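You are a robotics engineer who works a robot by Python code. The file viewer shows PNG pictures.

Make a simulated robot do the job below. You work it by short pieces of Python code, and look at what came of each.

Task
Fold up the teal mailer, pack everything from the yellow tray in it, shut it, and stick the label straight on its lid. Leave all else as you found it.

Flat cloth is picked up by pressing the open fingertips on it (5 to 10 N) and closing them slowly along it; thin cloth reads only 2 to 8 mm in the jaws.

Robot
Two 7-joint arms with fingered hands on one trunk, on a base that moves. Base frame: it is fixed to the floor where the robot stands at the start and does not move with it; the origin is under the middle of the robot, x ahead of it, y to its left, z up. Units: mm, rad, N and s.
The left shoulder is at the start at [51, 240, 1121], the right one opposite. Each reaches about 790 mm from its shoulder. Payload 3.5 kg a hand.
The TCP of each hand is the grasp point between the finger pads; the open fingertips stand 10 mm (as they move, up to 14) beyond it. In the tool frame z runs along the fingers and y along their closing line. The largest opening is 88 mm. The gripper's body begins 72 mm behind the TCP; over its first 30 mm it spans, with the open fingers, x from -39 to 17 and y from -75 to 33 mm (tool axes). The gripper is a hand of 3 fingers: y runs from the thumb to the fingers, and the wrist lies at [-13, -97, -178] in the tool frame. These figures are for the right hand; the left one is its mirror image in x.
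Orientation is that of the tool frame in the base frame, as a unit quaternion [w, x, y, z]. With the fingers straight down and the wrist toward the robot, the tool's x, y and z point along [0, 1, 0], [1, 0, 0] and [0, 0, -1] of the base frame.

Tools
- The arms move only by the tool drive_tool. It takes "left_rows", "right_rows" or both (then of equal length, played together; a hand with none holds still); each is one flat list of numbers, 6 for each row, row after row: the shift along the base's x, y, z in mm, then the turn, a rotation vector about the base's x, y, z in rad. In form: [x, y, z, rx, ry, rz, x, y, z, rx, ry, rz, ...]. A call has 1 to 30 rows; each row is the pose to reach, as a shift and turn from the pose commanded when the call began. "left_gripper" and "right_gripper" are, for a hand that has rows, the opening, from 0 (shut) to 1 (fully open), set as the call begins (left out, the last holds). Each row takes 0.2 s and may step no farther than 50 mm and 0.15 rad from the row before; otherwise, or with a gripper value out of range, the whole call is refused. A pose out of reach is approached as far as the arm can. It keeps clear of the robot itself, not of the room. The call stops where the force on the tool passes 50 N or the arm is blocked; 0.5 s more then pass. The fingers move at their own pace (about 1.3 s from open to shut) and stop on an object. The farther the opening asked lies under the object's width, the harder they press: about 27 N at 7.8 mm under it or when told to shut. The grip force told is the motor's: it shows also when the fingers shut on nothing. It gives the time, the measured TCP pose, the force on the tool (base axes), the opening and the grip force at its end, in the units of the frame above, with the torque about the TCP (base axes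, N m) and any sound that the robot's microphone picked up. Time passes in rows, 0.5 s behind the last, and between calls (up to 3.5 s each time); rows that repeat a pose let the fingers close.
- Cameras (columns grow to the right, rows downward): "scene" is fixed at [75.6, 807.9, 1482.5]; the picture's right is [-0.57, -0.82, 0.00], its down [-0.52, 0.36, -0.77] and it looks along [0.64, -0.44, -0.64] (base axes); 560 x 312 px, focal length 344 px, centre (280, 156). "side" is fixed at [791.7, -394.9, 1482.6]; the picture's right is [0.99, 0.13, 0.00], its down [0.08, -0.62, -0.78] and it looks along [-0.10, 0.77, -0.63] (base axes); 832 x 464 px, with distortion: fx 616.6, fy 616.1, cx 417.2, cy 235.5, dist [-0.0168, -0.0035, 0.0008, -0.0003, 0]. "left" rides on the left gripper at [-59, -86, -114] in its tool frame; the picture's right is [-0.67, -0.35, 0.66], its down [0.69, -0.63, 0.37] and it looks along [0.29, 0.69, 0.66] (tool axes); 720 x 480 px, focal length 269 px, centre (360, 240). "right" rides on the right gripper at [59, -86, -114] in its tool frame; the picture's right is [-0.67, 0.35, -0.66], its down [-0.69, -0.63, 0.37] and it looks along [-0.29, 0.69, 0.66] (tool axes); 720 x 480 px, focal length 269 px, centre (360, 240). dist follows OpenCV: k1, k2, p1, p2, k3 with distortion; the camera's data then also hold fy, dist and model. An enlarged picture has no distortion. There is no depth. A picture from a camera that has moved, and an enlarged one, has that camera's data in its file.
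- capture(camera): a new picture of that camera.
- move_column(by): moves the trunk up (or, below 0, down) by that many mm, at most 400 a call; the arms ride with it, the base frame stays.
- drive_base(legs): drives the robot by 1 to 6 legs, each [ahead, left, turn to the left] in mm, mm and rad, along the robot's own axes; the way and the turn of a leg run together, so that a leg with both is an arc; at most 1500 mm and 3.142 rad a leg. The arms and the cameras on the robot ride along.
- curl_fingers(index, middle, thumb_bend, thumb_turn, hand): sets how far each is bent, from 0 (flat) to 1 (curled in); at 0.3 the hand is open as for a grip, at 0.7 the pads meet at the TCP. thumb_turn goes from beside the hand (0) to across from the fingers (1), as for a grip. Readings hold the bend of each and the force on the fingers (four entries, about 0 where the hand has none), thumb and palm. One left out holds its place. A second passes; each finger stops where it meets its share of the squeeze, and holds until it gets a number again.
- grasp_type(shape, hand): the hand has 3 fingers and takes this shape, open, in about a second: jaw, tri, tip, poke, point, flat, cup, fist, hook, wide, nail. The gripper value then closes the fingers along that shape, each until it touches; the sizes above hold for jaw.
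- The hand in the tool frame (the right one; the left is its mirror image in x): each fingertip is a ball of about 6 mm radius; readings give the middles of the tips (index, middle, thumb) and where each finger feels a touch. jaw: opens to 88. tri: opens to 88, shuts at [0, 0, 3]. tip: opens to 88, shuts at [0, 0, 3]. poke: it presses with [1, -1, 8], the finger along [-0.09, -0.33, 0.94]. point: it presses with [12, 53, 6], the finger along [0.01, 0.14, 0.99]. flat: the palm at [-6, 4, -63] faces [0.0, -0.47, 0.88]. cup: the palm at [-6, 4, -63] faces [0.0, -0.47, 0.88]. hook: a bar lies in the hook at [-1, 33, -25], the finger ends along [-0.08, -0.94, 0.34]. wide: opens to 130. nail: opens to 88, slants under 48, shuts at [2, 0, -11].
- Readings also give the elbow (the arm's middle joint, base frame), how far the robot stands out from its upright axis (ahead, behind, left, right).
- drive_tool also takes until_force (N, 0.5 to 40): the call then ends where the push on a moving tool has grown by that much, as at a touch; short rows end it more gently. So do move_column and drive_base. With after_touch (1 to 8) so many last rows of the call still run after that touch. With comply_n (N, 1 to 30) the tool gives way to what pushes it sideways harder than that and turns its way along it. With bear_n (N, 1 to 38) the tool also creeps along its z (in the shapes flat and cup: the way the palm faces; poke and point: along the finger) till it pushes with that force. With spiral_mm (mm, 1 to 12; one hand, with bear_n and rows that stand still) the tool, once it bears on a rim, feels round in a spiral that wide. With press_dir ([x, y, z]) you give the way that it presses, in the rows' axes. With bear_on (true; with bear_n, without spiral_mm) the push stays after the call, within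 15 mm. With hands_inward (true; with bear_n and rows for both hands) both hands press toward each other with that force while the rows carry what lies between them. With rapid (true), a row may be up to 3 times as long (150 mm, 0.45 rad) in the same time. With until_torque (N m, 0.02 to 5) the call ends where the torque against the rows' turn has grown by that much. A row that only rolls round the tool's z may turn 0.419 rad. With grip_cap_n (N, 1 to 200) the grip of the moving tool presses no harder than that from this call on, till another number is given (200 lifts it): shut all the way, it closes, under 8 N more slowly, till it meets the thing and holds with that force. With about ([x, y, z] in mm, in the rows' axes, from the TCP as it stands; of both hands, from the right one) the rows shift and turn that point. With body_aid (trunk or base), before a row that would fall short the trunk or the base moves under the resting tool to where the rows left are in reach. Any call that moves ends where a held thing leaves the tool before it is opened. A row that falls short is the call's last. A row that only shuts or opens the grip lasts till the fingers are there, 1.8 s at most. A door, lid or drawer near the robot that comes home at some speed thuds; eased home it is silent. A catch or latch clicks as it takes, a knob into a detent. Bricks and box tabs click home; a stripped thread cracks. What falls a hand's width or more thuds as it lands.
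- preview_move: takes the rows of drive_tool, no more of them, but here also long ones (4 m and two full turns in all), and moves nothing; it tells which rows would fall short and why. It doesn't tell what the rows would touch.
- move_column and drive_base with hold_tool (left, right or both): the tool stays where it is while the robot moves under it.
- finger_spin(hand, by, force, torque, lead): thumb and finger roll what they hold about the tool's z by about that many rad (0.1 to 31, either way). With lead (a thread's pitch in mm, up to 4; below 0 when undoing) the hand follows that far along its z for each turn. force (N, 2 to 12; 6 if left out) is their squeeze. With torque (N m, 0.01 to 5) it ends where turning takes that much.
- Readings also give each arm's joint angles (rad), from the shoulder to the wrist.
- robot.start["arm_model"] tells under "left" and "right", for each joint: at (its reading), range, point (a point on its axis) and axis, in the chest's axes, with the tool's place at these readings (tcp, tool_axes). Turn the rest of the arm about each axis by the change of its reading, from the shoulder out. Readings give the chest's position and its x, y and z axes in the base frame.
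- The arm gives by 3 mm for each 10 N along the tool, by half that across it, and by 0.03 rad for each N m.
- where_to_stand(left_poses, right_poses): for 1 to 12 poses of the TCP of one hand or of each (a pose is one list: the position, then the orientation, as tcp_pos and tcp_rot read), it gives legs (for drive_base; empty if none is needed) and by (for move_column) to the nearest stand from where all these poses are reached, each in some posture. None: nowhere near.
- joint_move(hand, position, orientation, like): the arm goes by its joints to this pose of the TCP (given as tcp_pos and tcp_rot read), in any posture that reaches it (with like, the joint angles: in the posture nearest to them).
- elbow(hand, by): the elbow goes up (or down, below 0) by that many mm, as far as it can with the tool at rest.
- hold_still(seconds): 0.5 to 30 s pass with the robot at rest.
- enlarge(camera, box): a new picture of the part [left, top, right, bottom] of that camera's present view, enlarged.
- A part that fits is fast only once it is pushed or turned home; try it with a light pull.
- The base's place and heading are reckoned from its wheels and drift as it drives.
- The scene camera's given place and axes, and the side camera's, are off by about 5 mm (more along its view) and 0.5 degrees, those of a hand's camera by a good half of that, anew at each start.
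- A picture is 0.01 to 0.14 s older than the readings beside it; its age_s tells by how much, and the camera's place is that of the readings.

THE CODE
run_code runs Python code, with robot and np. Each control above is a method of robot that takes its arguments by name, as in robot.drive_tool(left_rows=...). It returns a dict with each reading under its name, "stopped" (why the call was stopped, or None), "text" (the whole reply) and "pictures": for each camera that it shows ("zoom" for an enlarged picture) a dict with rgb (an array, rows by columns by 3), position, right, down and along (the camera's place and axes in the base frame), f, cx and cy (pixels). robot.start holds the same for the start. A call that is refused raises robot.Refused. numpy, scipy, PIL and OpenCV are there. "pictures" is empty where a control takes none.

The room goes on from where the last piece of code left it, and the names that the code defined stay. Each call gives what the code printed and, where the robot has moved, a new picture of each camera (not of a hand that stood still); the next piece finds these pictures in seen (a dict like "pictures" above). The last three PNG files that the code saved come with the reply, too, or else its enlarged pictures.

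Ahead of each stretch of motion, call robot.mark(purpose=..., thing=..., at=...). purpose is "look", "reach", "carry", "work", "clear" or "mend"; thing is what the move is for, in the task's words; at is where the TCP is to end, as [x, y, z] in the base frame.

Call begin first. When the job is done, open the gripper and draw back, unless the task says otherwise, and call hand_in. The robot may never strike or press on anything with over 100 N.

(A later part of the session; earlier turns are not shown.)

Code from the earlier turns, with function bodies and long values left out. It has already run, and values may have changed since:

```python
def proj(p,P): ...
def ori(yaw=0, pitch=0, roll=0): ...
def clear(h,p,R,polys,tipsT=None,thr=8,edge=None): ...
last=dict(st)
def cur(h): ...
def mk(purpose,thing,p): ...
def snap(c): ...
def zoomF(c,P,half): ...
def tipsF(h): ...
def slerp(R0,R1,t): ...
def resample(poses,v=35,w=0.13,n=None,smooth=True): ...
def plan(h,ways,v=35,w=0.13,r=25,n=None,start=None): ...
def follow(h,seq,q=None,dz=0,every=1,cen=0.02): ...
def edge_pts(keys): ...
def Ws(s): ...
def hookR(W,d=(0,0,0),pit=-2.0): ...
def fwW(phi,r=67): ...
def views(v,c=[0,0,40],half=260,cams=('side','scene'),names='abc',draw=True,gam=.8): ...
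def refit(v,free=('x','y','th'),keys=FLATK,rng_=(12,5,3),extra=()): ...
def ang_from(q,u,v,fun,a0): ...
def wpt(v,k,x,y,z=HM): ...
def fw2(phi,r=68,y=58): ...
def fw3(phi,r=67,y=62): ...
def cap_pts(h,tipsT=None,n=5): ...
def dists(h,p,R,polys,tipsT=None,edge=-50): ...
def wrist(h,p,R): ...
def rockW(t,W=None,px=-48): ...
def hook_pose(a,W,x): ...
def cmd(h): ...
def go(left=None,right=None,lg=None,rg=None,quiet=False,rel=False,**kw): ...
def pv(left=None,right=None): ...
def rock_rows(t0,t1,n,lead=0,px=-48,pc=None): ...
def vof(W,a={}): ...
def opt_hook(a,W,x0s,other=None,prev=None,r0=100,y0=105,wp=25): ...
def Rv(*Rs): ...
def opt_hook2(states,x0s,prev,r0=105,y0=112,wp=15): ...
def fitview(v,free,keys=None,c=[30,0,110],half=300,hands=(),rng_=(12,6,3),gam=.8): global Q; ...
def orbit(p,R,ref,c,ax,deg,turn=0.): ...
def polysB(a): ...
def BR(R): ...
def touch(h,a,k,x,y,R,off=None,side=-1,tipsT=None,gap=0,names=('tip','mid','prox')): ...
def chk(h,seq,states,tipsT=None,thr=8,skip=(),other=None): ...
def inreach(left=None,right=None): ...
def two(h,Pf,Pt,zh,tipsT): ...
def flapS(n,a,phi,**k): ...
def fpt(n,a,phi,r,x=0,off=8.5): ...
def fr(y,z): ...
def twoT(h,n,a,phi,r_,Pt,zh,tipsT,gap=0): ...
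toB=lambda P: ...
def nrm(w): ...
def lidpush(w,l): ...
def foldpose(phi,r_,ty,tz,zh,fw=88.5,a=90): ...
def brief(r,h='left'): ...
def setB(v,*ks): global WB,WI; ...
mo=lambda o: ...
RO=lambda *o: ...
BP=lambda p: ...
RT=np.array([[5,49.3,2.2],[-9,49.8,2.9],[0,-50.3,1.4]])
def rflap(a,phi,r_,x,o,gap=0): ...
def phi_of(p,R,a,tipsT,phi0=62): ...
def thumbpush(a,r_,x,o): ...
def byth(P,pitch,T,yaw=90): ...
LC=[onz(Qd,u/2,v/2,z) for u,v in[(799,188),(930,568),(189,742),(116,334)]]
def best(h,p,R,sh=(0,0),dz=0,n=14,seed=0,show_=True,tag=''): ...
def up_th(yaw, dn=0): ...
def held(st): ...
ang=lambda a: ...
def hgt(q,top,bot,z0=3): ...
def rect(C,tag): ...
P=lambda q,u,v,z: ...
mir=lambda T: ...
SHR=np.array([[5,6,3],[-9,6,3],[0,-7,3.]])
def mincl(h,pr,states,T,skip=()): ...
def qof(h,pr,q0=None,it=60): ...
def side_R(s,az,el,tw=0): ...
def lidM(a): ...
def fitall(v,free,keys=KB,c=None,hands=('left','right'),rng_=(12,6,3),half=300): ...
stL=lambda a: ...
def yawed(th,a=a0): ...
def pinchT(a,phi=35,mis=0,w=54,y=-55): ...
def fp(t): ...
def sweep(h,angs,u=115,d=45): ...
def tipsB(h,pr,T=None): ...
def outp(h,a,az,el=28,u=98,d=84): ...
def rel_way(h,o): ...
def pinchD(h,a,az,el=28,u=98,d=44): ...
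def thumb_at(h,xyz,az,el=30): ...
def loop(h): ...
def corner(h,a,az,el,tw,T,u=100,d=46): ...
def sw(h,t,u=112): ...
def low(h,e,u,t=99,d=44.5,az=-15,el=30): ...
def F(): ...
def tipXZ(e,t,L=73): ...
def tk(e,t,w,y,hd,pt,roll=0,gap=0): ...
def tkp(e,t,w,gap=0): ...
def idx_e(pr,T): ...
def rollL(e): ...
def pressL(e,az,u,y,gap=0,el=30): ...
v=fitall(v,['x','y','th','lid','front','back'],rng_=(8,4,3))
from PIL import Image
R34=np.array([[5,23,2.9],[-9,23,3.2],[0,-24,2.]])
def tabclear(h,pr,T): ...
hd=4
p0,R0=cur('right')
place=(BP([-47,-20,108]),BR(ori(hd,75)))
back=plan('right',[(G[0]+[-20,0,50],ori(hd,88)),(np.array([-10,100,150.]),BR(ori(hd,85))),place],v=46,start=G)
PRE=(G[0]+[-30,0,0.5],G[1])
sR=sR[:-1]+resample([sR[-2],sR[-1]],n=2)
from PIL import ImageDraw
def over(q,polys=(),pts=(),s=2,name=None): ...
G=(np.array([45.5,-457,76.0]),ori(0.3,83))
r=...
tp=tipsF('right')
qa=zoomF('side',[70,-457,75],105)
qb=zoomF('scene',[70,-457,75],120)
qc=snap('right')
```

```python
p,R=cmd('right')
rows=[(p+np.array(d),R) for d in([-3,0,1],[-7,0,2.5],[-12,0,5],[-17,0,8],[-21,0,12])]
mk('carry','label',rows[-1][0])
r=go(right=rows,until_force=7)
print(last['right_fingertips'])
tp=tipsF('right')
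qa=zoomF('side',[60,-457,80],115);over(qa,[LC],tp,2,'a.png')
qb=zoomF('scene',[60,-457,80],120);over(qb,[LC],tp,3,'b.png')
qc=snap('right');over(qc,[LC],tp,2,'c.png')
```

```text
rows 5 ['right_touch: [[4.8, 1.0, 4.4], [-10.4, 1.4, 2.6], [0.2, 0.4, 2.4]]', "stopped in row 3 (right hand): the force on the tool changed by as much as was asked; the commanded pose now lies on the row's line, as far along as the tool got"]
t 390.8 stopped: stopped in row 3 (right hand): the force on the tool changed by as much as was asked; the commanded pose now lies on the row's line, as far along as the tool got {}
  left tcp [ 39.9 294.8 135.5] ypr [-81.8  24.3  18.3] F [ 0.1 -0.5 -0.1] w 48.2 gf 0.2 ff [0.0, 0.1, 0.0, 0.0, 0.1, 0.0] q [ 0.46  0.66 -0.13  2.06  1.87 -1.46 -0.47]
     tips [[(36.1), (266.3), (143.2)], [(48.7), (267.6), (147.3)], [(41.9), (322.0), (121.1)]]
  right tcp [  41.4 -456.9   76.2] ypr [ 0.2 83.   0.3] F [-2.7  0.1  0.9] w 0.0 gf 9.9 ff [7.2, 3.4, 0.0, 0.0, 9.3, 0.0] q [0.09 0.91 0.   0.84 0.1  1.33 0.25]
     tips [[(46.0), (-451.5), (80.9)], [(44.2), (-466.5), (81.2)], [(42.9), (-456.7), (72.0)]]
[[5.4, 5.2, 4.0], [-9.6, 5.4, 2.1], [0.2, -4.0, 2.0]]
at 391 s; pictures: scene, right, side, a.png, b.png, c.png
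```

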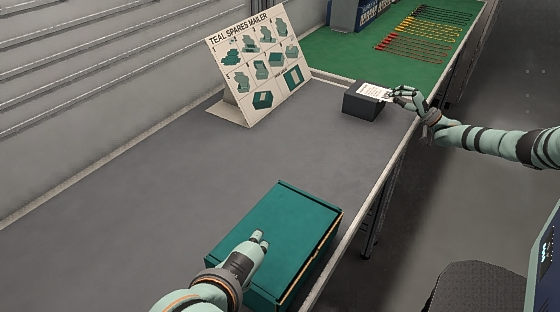

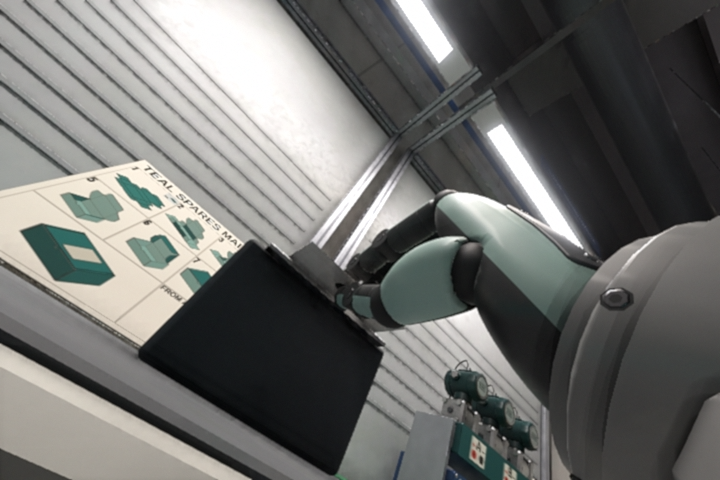

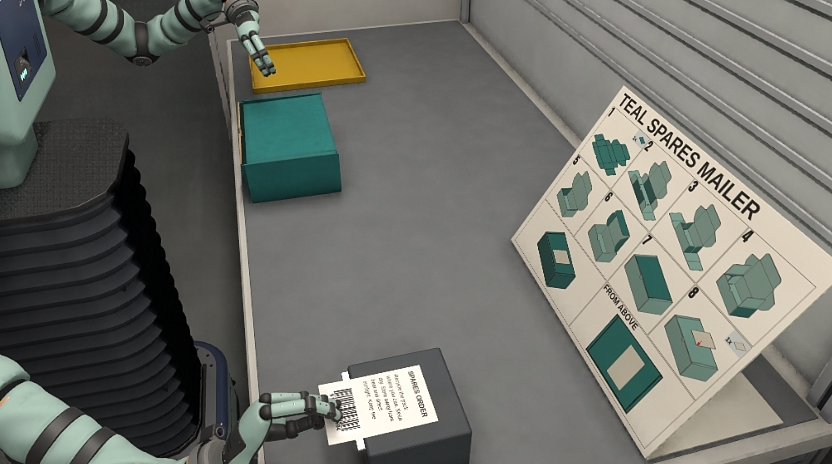

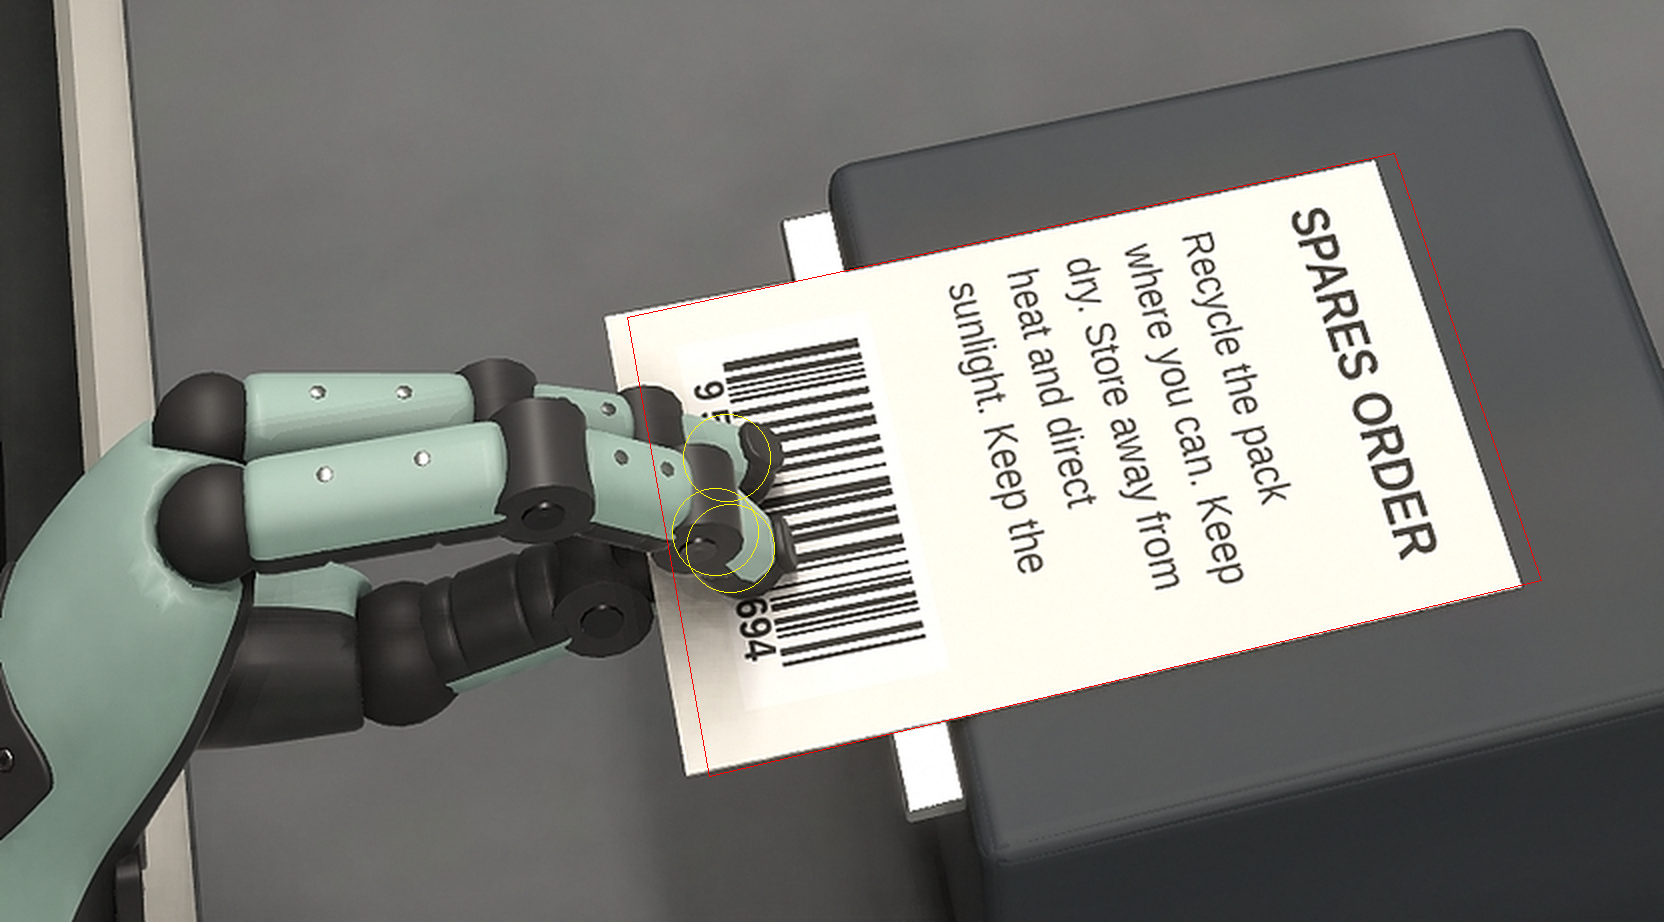

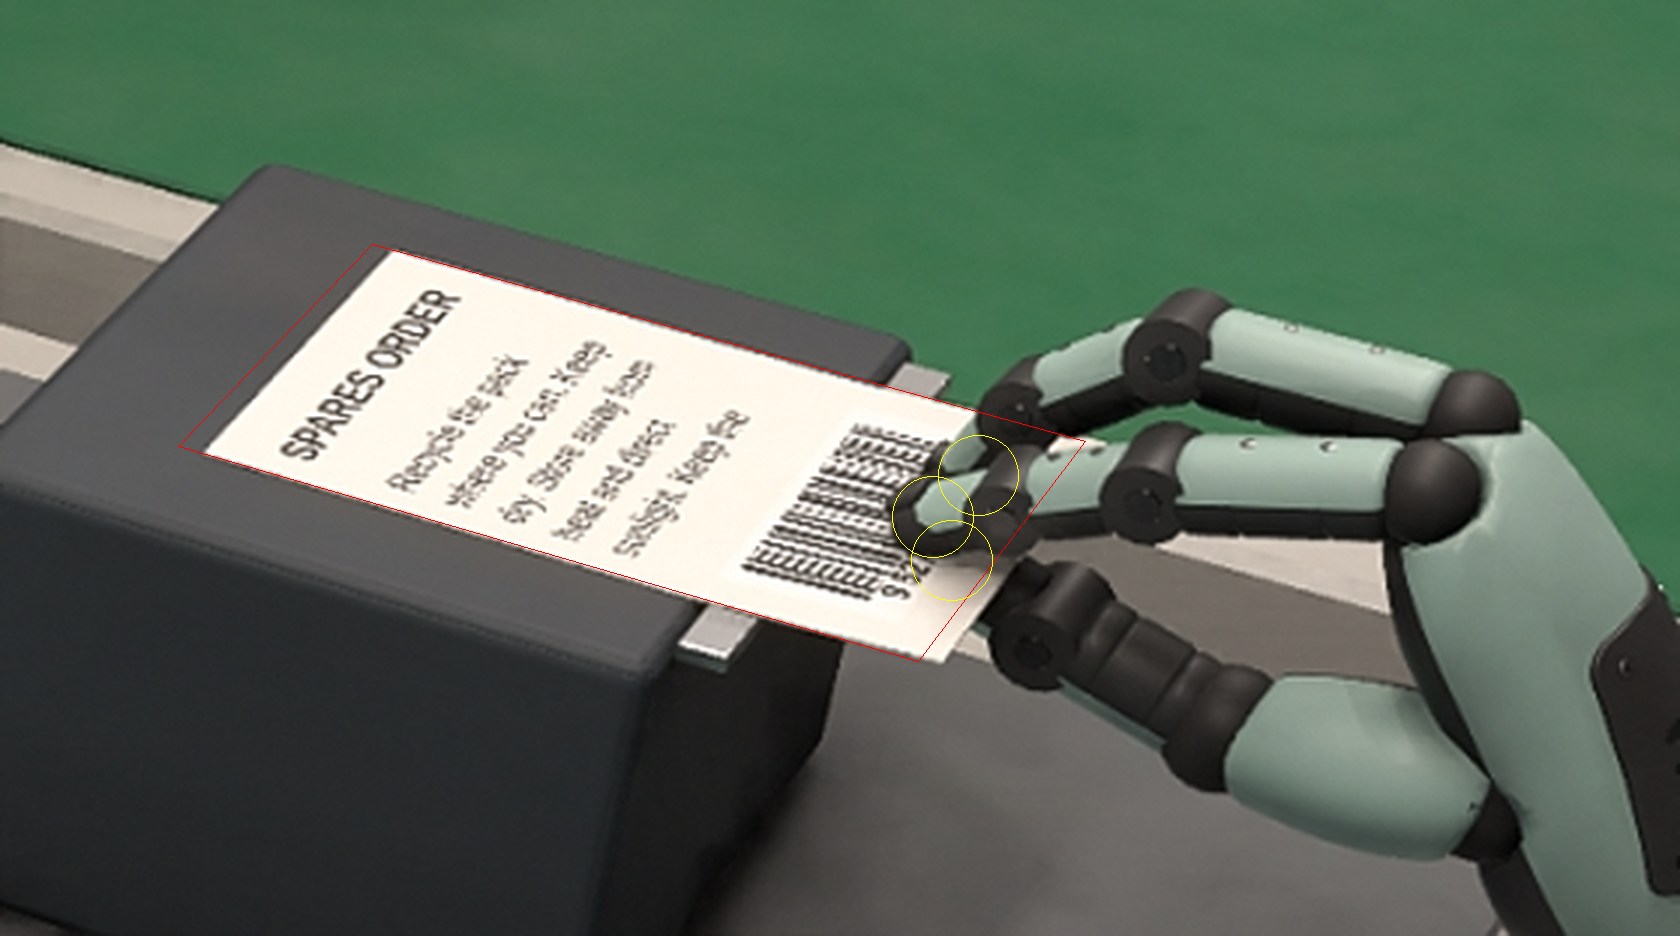

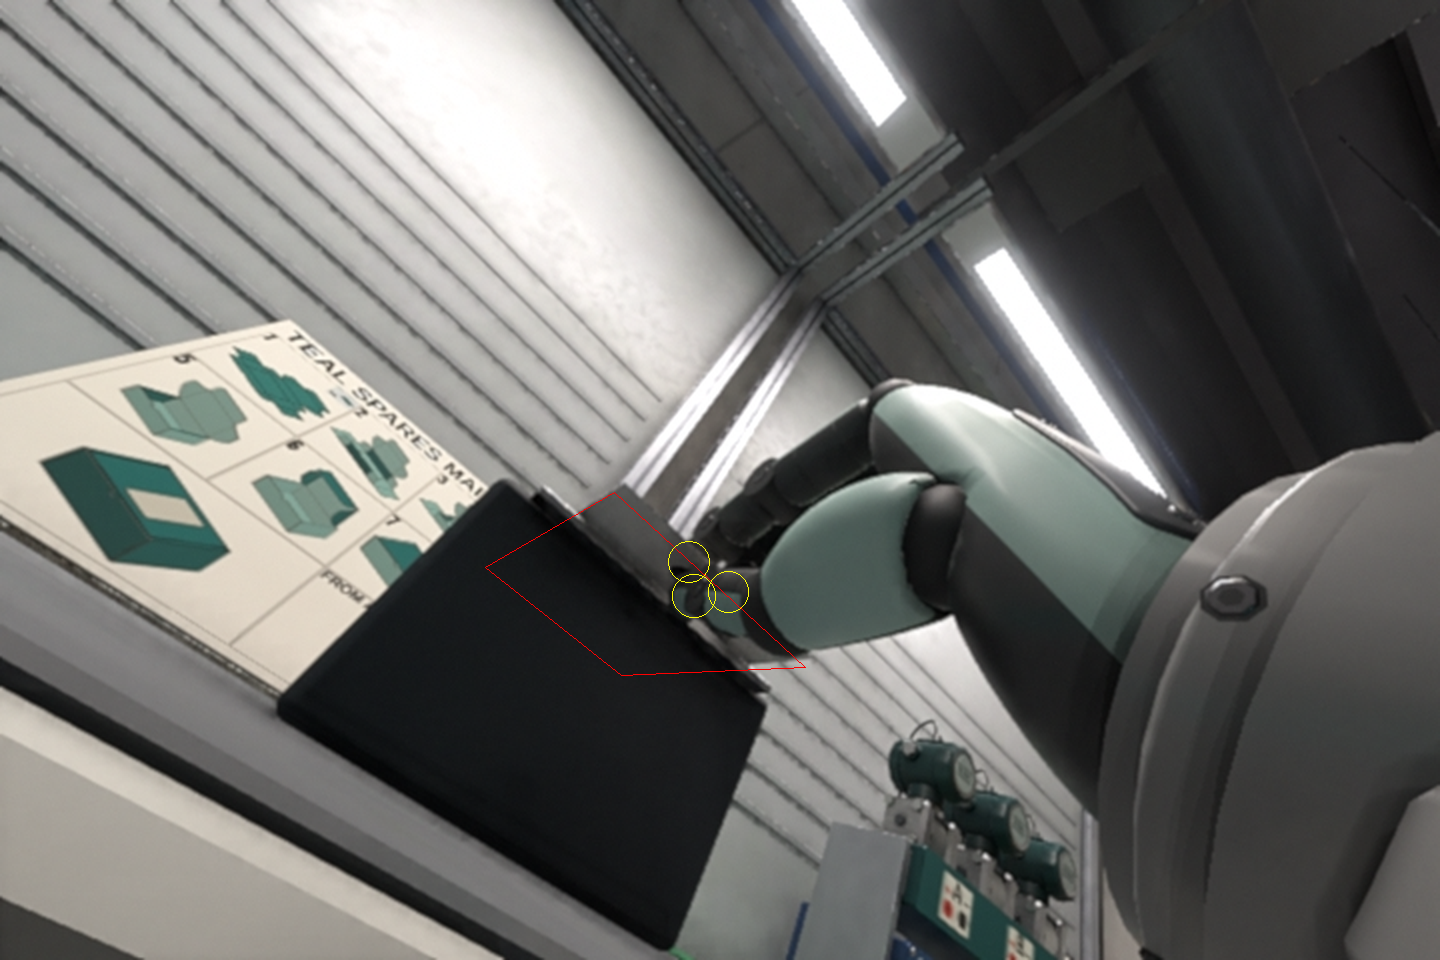

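```python
p,R=cur('right');print(cmd('right')[0],p)
rows=[(p+np.array(d),R) for d in([-0.5,0,3],[-1,0,7],[-1,0,12],[-1,0,18],[-1,0,25])]
mk('carry','label',rows[-1][0])
r=go(right=rows,until_force=10,grip_cap_n=16,rel=True)
print(last['right_fingertips'],last['right_ft_torque'])
tp=tipsF('right')
qa=zoomF('side',[60,-457,85],115);over(qa,[LC],tp,2,'a.png')
qb=zoomF('scene',[60,-457,85],120);over(qb,[LC],tp,3,'b.png')
qc=snap('right');over(qc,[LC],tp,2,'c.png')
```

```text
[  43.8683 -457.2657   74.9587] [  41.4157 -456.9272   76.1721]
rows 5 ['right_touch: [[4.2, 1.2, 2.6], [-9.1, 1.0, 1.5], [0.2, -0.3, 2.6]]']
t 392.4 stopped: None {}
  left tcp [ 40.2 294.9 135.4] ypr [-81.8  24.3  18.3] F [ 0.1 -0.3  0.1] w 48.2 gf 0.1 ff [0.1, 0.0, 0.0, 0.0, 0.1, 0.0] q [ 0.46  0.66 -0.13  2.06  1.87 -1.46 -0.47]
     tips [[(36.5), (266.3), (143.1)], [(49.1), (267.7), (147.2)], [(42.3), (322.0), (121.0)]]
  right tcp [  43.4 -457.9  100.4] ypr [ 0.4 82.9  0.3] F [-0.2  0.7  0.6] w 0.0 gf 16.3 ff [10.0, 4.6, 0.0, 0.0, 14.3, 0.0] q [0.03 0.94 0.05 0.96 0.16 1.23 0.27]
     tips [[(46.3), (-453.4), (104.6)], [(45.6), (-466.6), (105.5)], [(45.3), (-458.1), (98.1)]]
[[4.5, 4.5, 2.4], [-8.7, 5.4, 1.5], [-0.3, -2.0, 2.2]] [-0.04, 0.02, -0.04]
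at 392 s; pictures: scene, right, side, a.png, b.png, c.png
```

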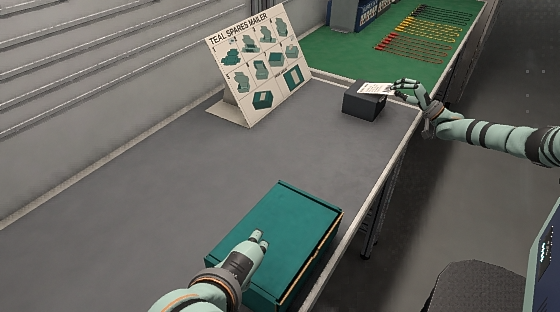

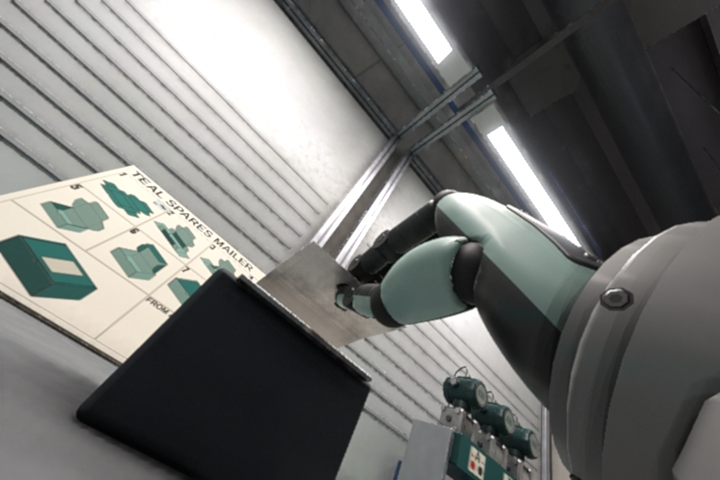

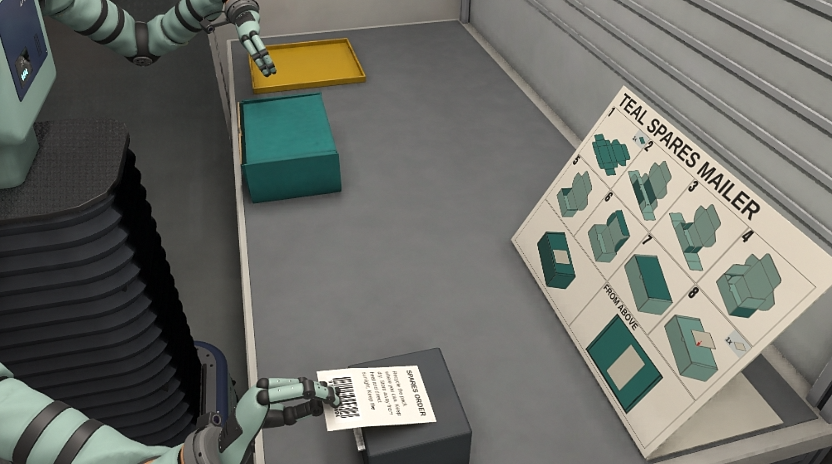

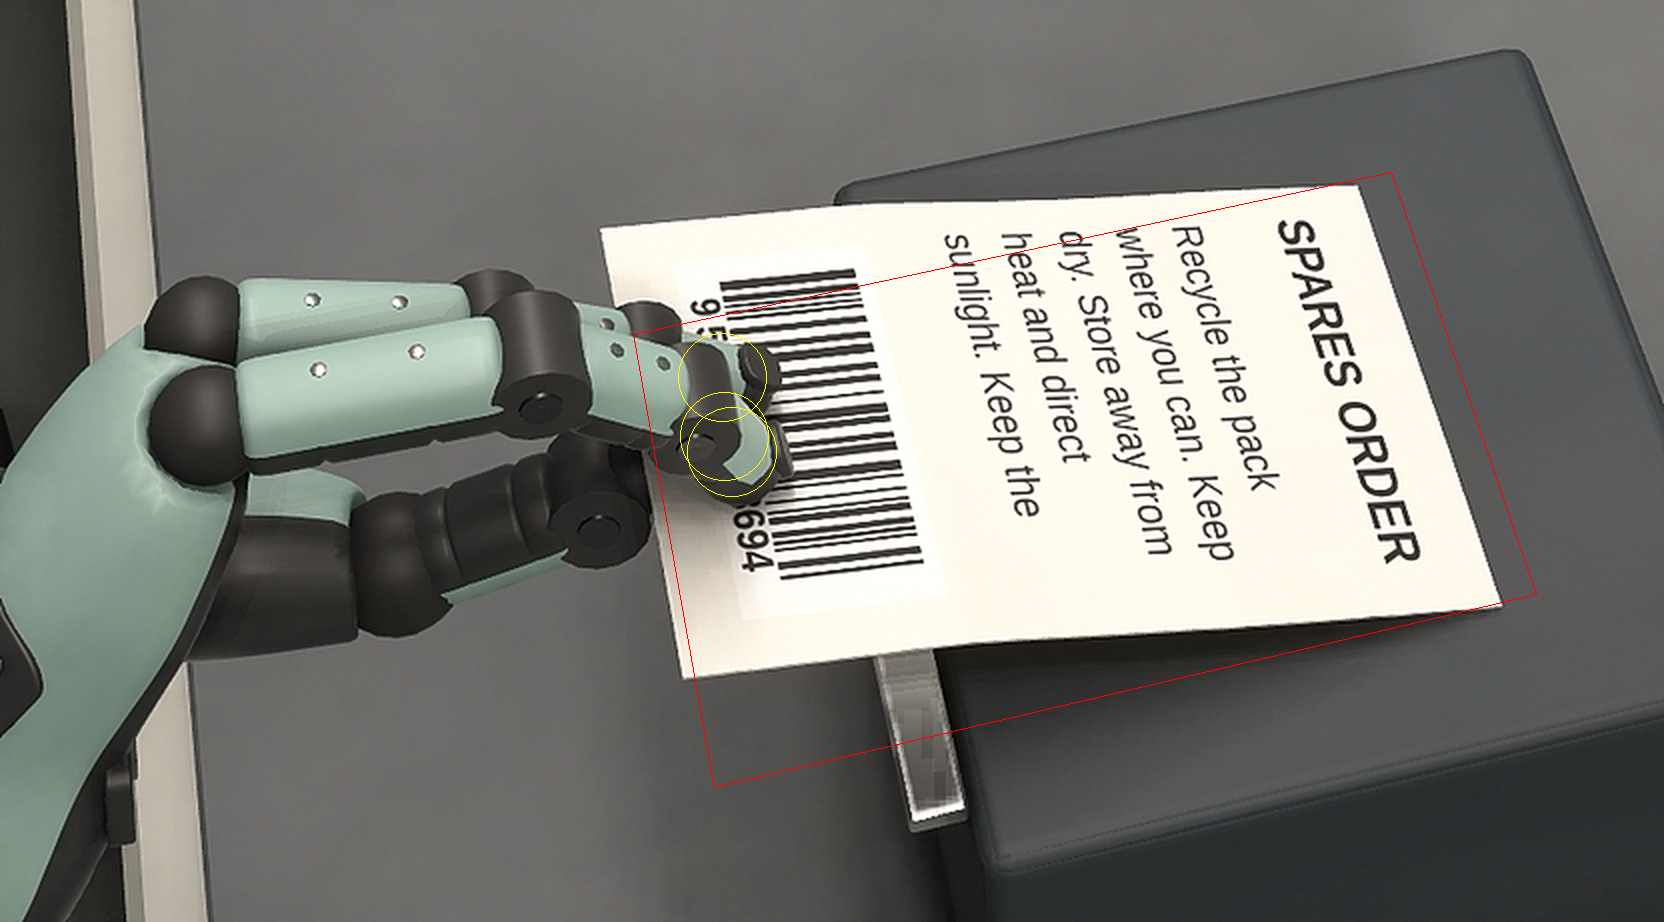

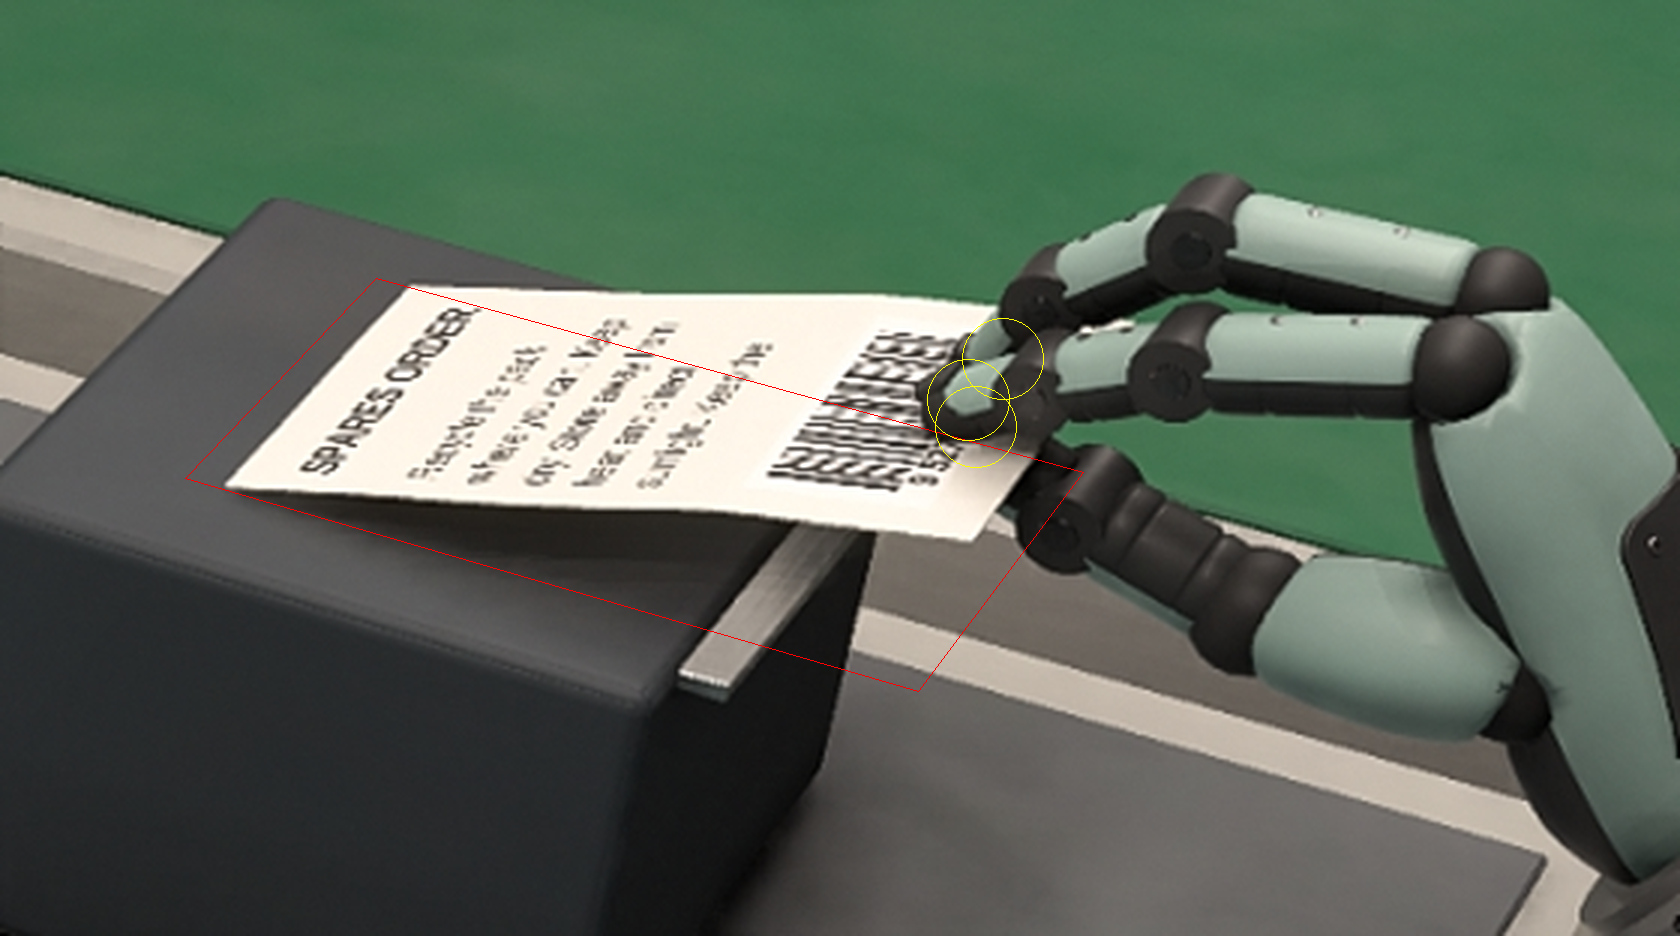

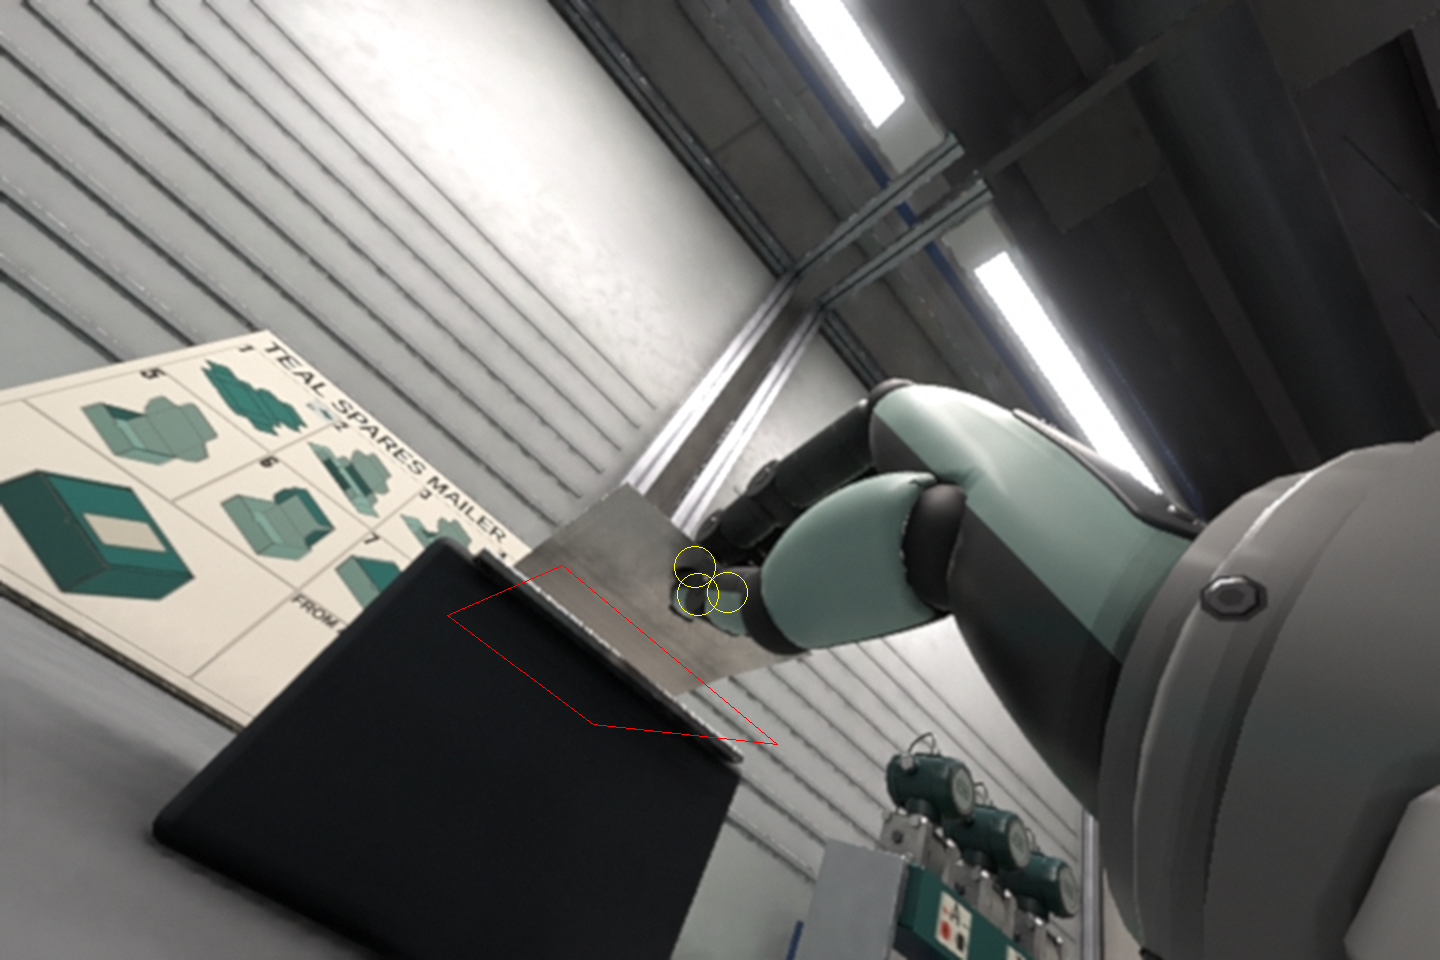

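```python
p,R=cur('right')
rows=[(p+np.array(d),ori(0.3,pt)) for d,pt in(([1.5,0,8],83),([4,0,17],83),([7,0,27],83),([9,0,38],83),([10,0,50],83))]
mk('carry','label',rows[-1][0])
r=go(right=rows,until_force=8,grip_cap_n=9,rel=True)
print(last['right_fingertips'],last['right_ft_torque'])
tp=tipsF('right')
qa=zoomF('side',[75,-457,115],125);over(qa,[LC],tp,2,'a.png')
qb=zoomF('scene',[75,-457,115],130);over(qb,[LC],tp,3,'b.png')
qc=snap('right');over(qc,[LC],tp,2,'c.png')
```

```text
rows 5 ['right_touch: [[6.0, 0.9, 2.7], [-9.2, 1.3, 2.6], [0.8, -0.4, 3.5]]']
t 394.8 stopped: None {}
  left tcp [ 40.2 294.9 135.4] ypr [-81.8  24.3  18.3] F [ 0.2 -0.8 -0.1] w 48.2 gf 0.2 ff [0.1, 0.1, 0.0, 0.1, 0.1, 0.0] q [ 0.46  0.66 -0.13  2.06  1.87 -1.46 -0.47]
     tips [[(36.5), (266.3), (143.1)], [(49.1), (267.7), (147.2)], [(42.3), (322.0), (121.0)]]
  right tcp [  54.3 -457.3  149.3] ypr [ 0.3 83.  -0.1] F [ 0.1 -0.9  0.3] w 0.0 gf 9.0 ff [5.7, 3.3, 0.0, 0.1, 9.5, 0.0] q [-0.03  1.01  0.12  1.13  0.25  1.06  0.31]
     tips [[(58.7), (-451.1), (152.9)], [(57.6), (-465.7), (153.7)], [(55.9), (-456.9), (144.8)]]
[[6.2, 4.1, 4.0], [-8.4, 4.8, 2.7], [0.4, -4.2, 2.2]] [-0.01, -0.01, 0.03]
at 395 s; pictures: scene, right, side, a.png, b.png, c.png
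```

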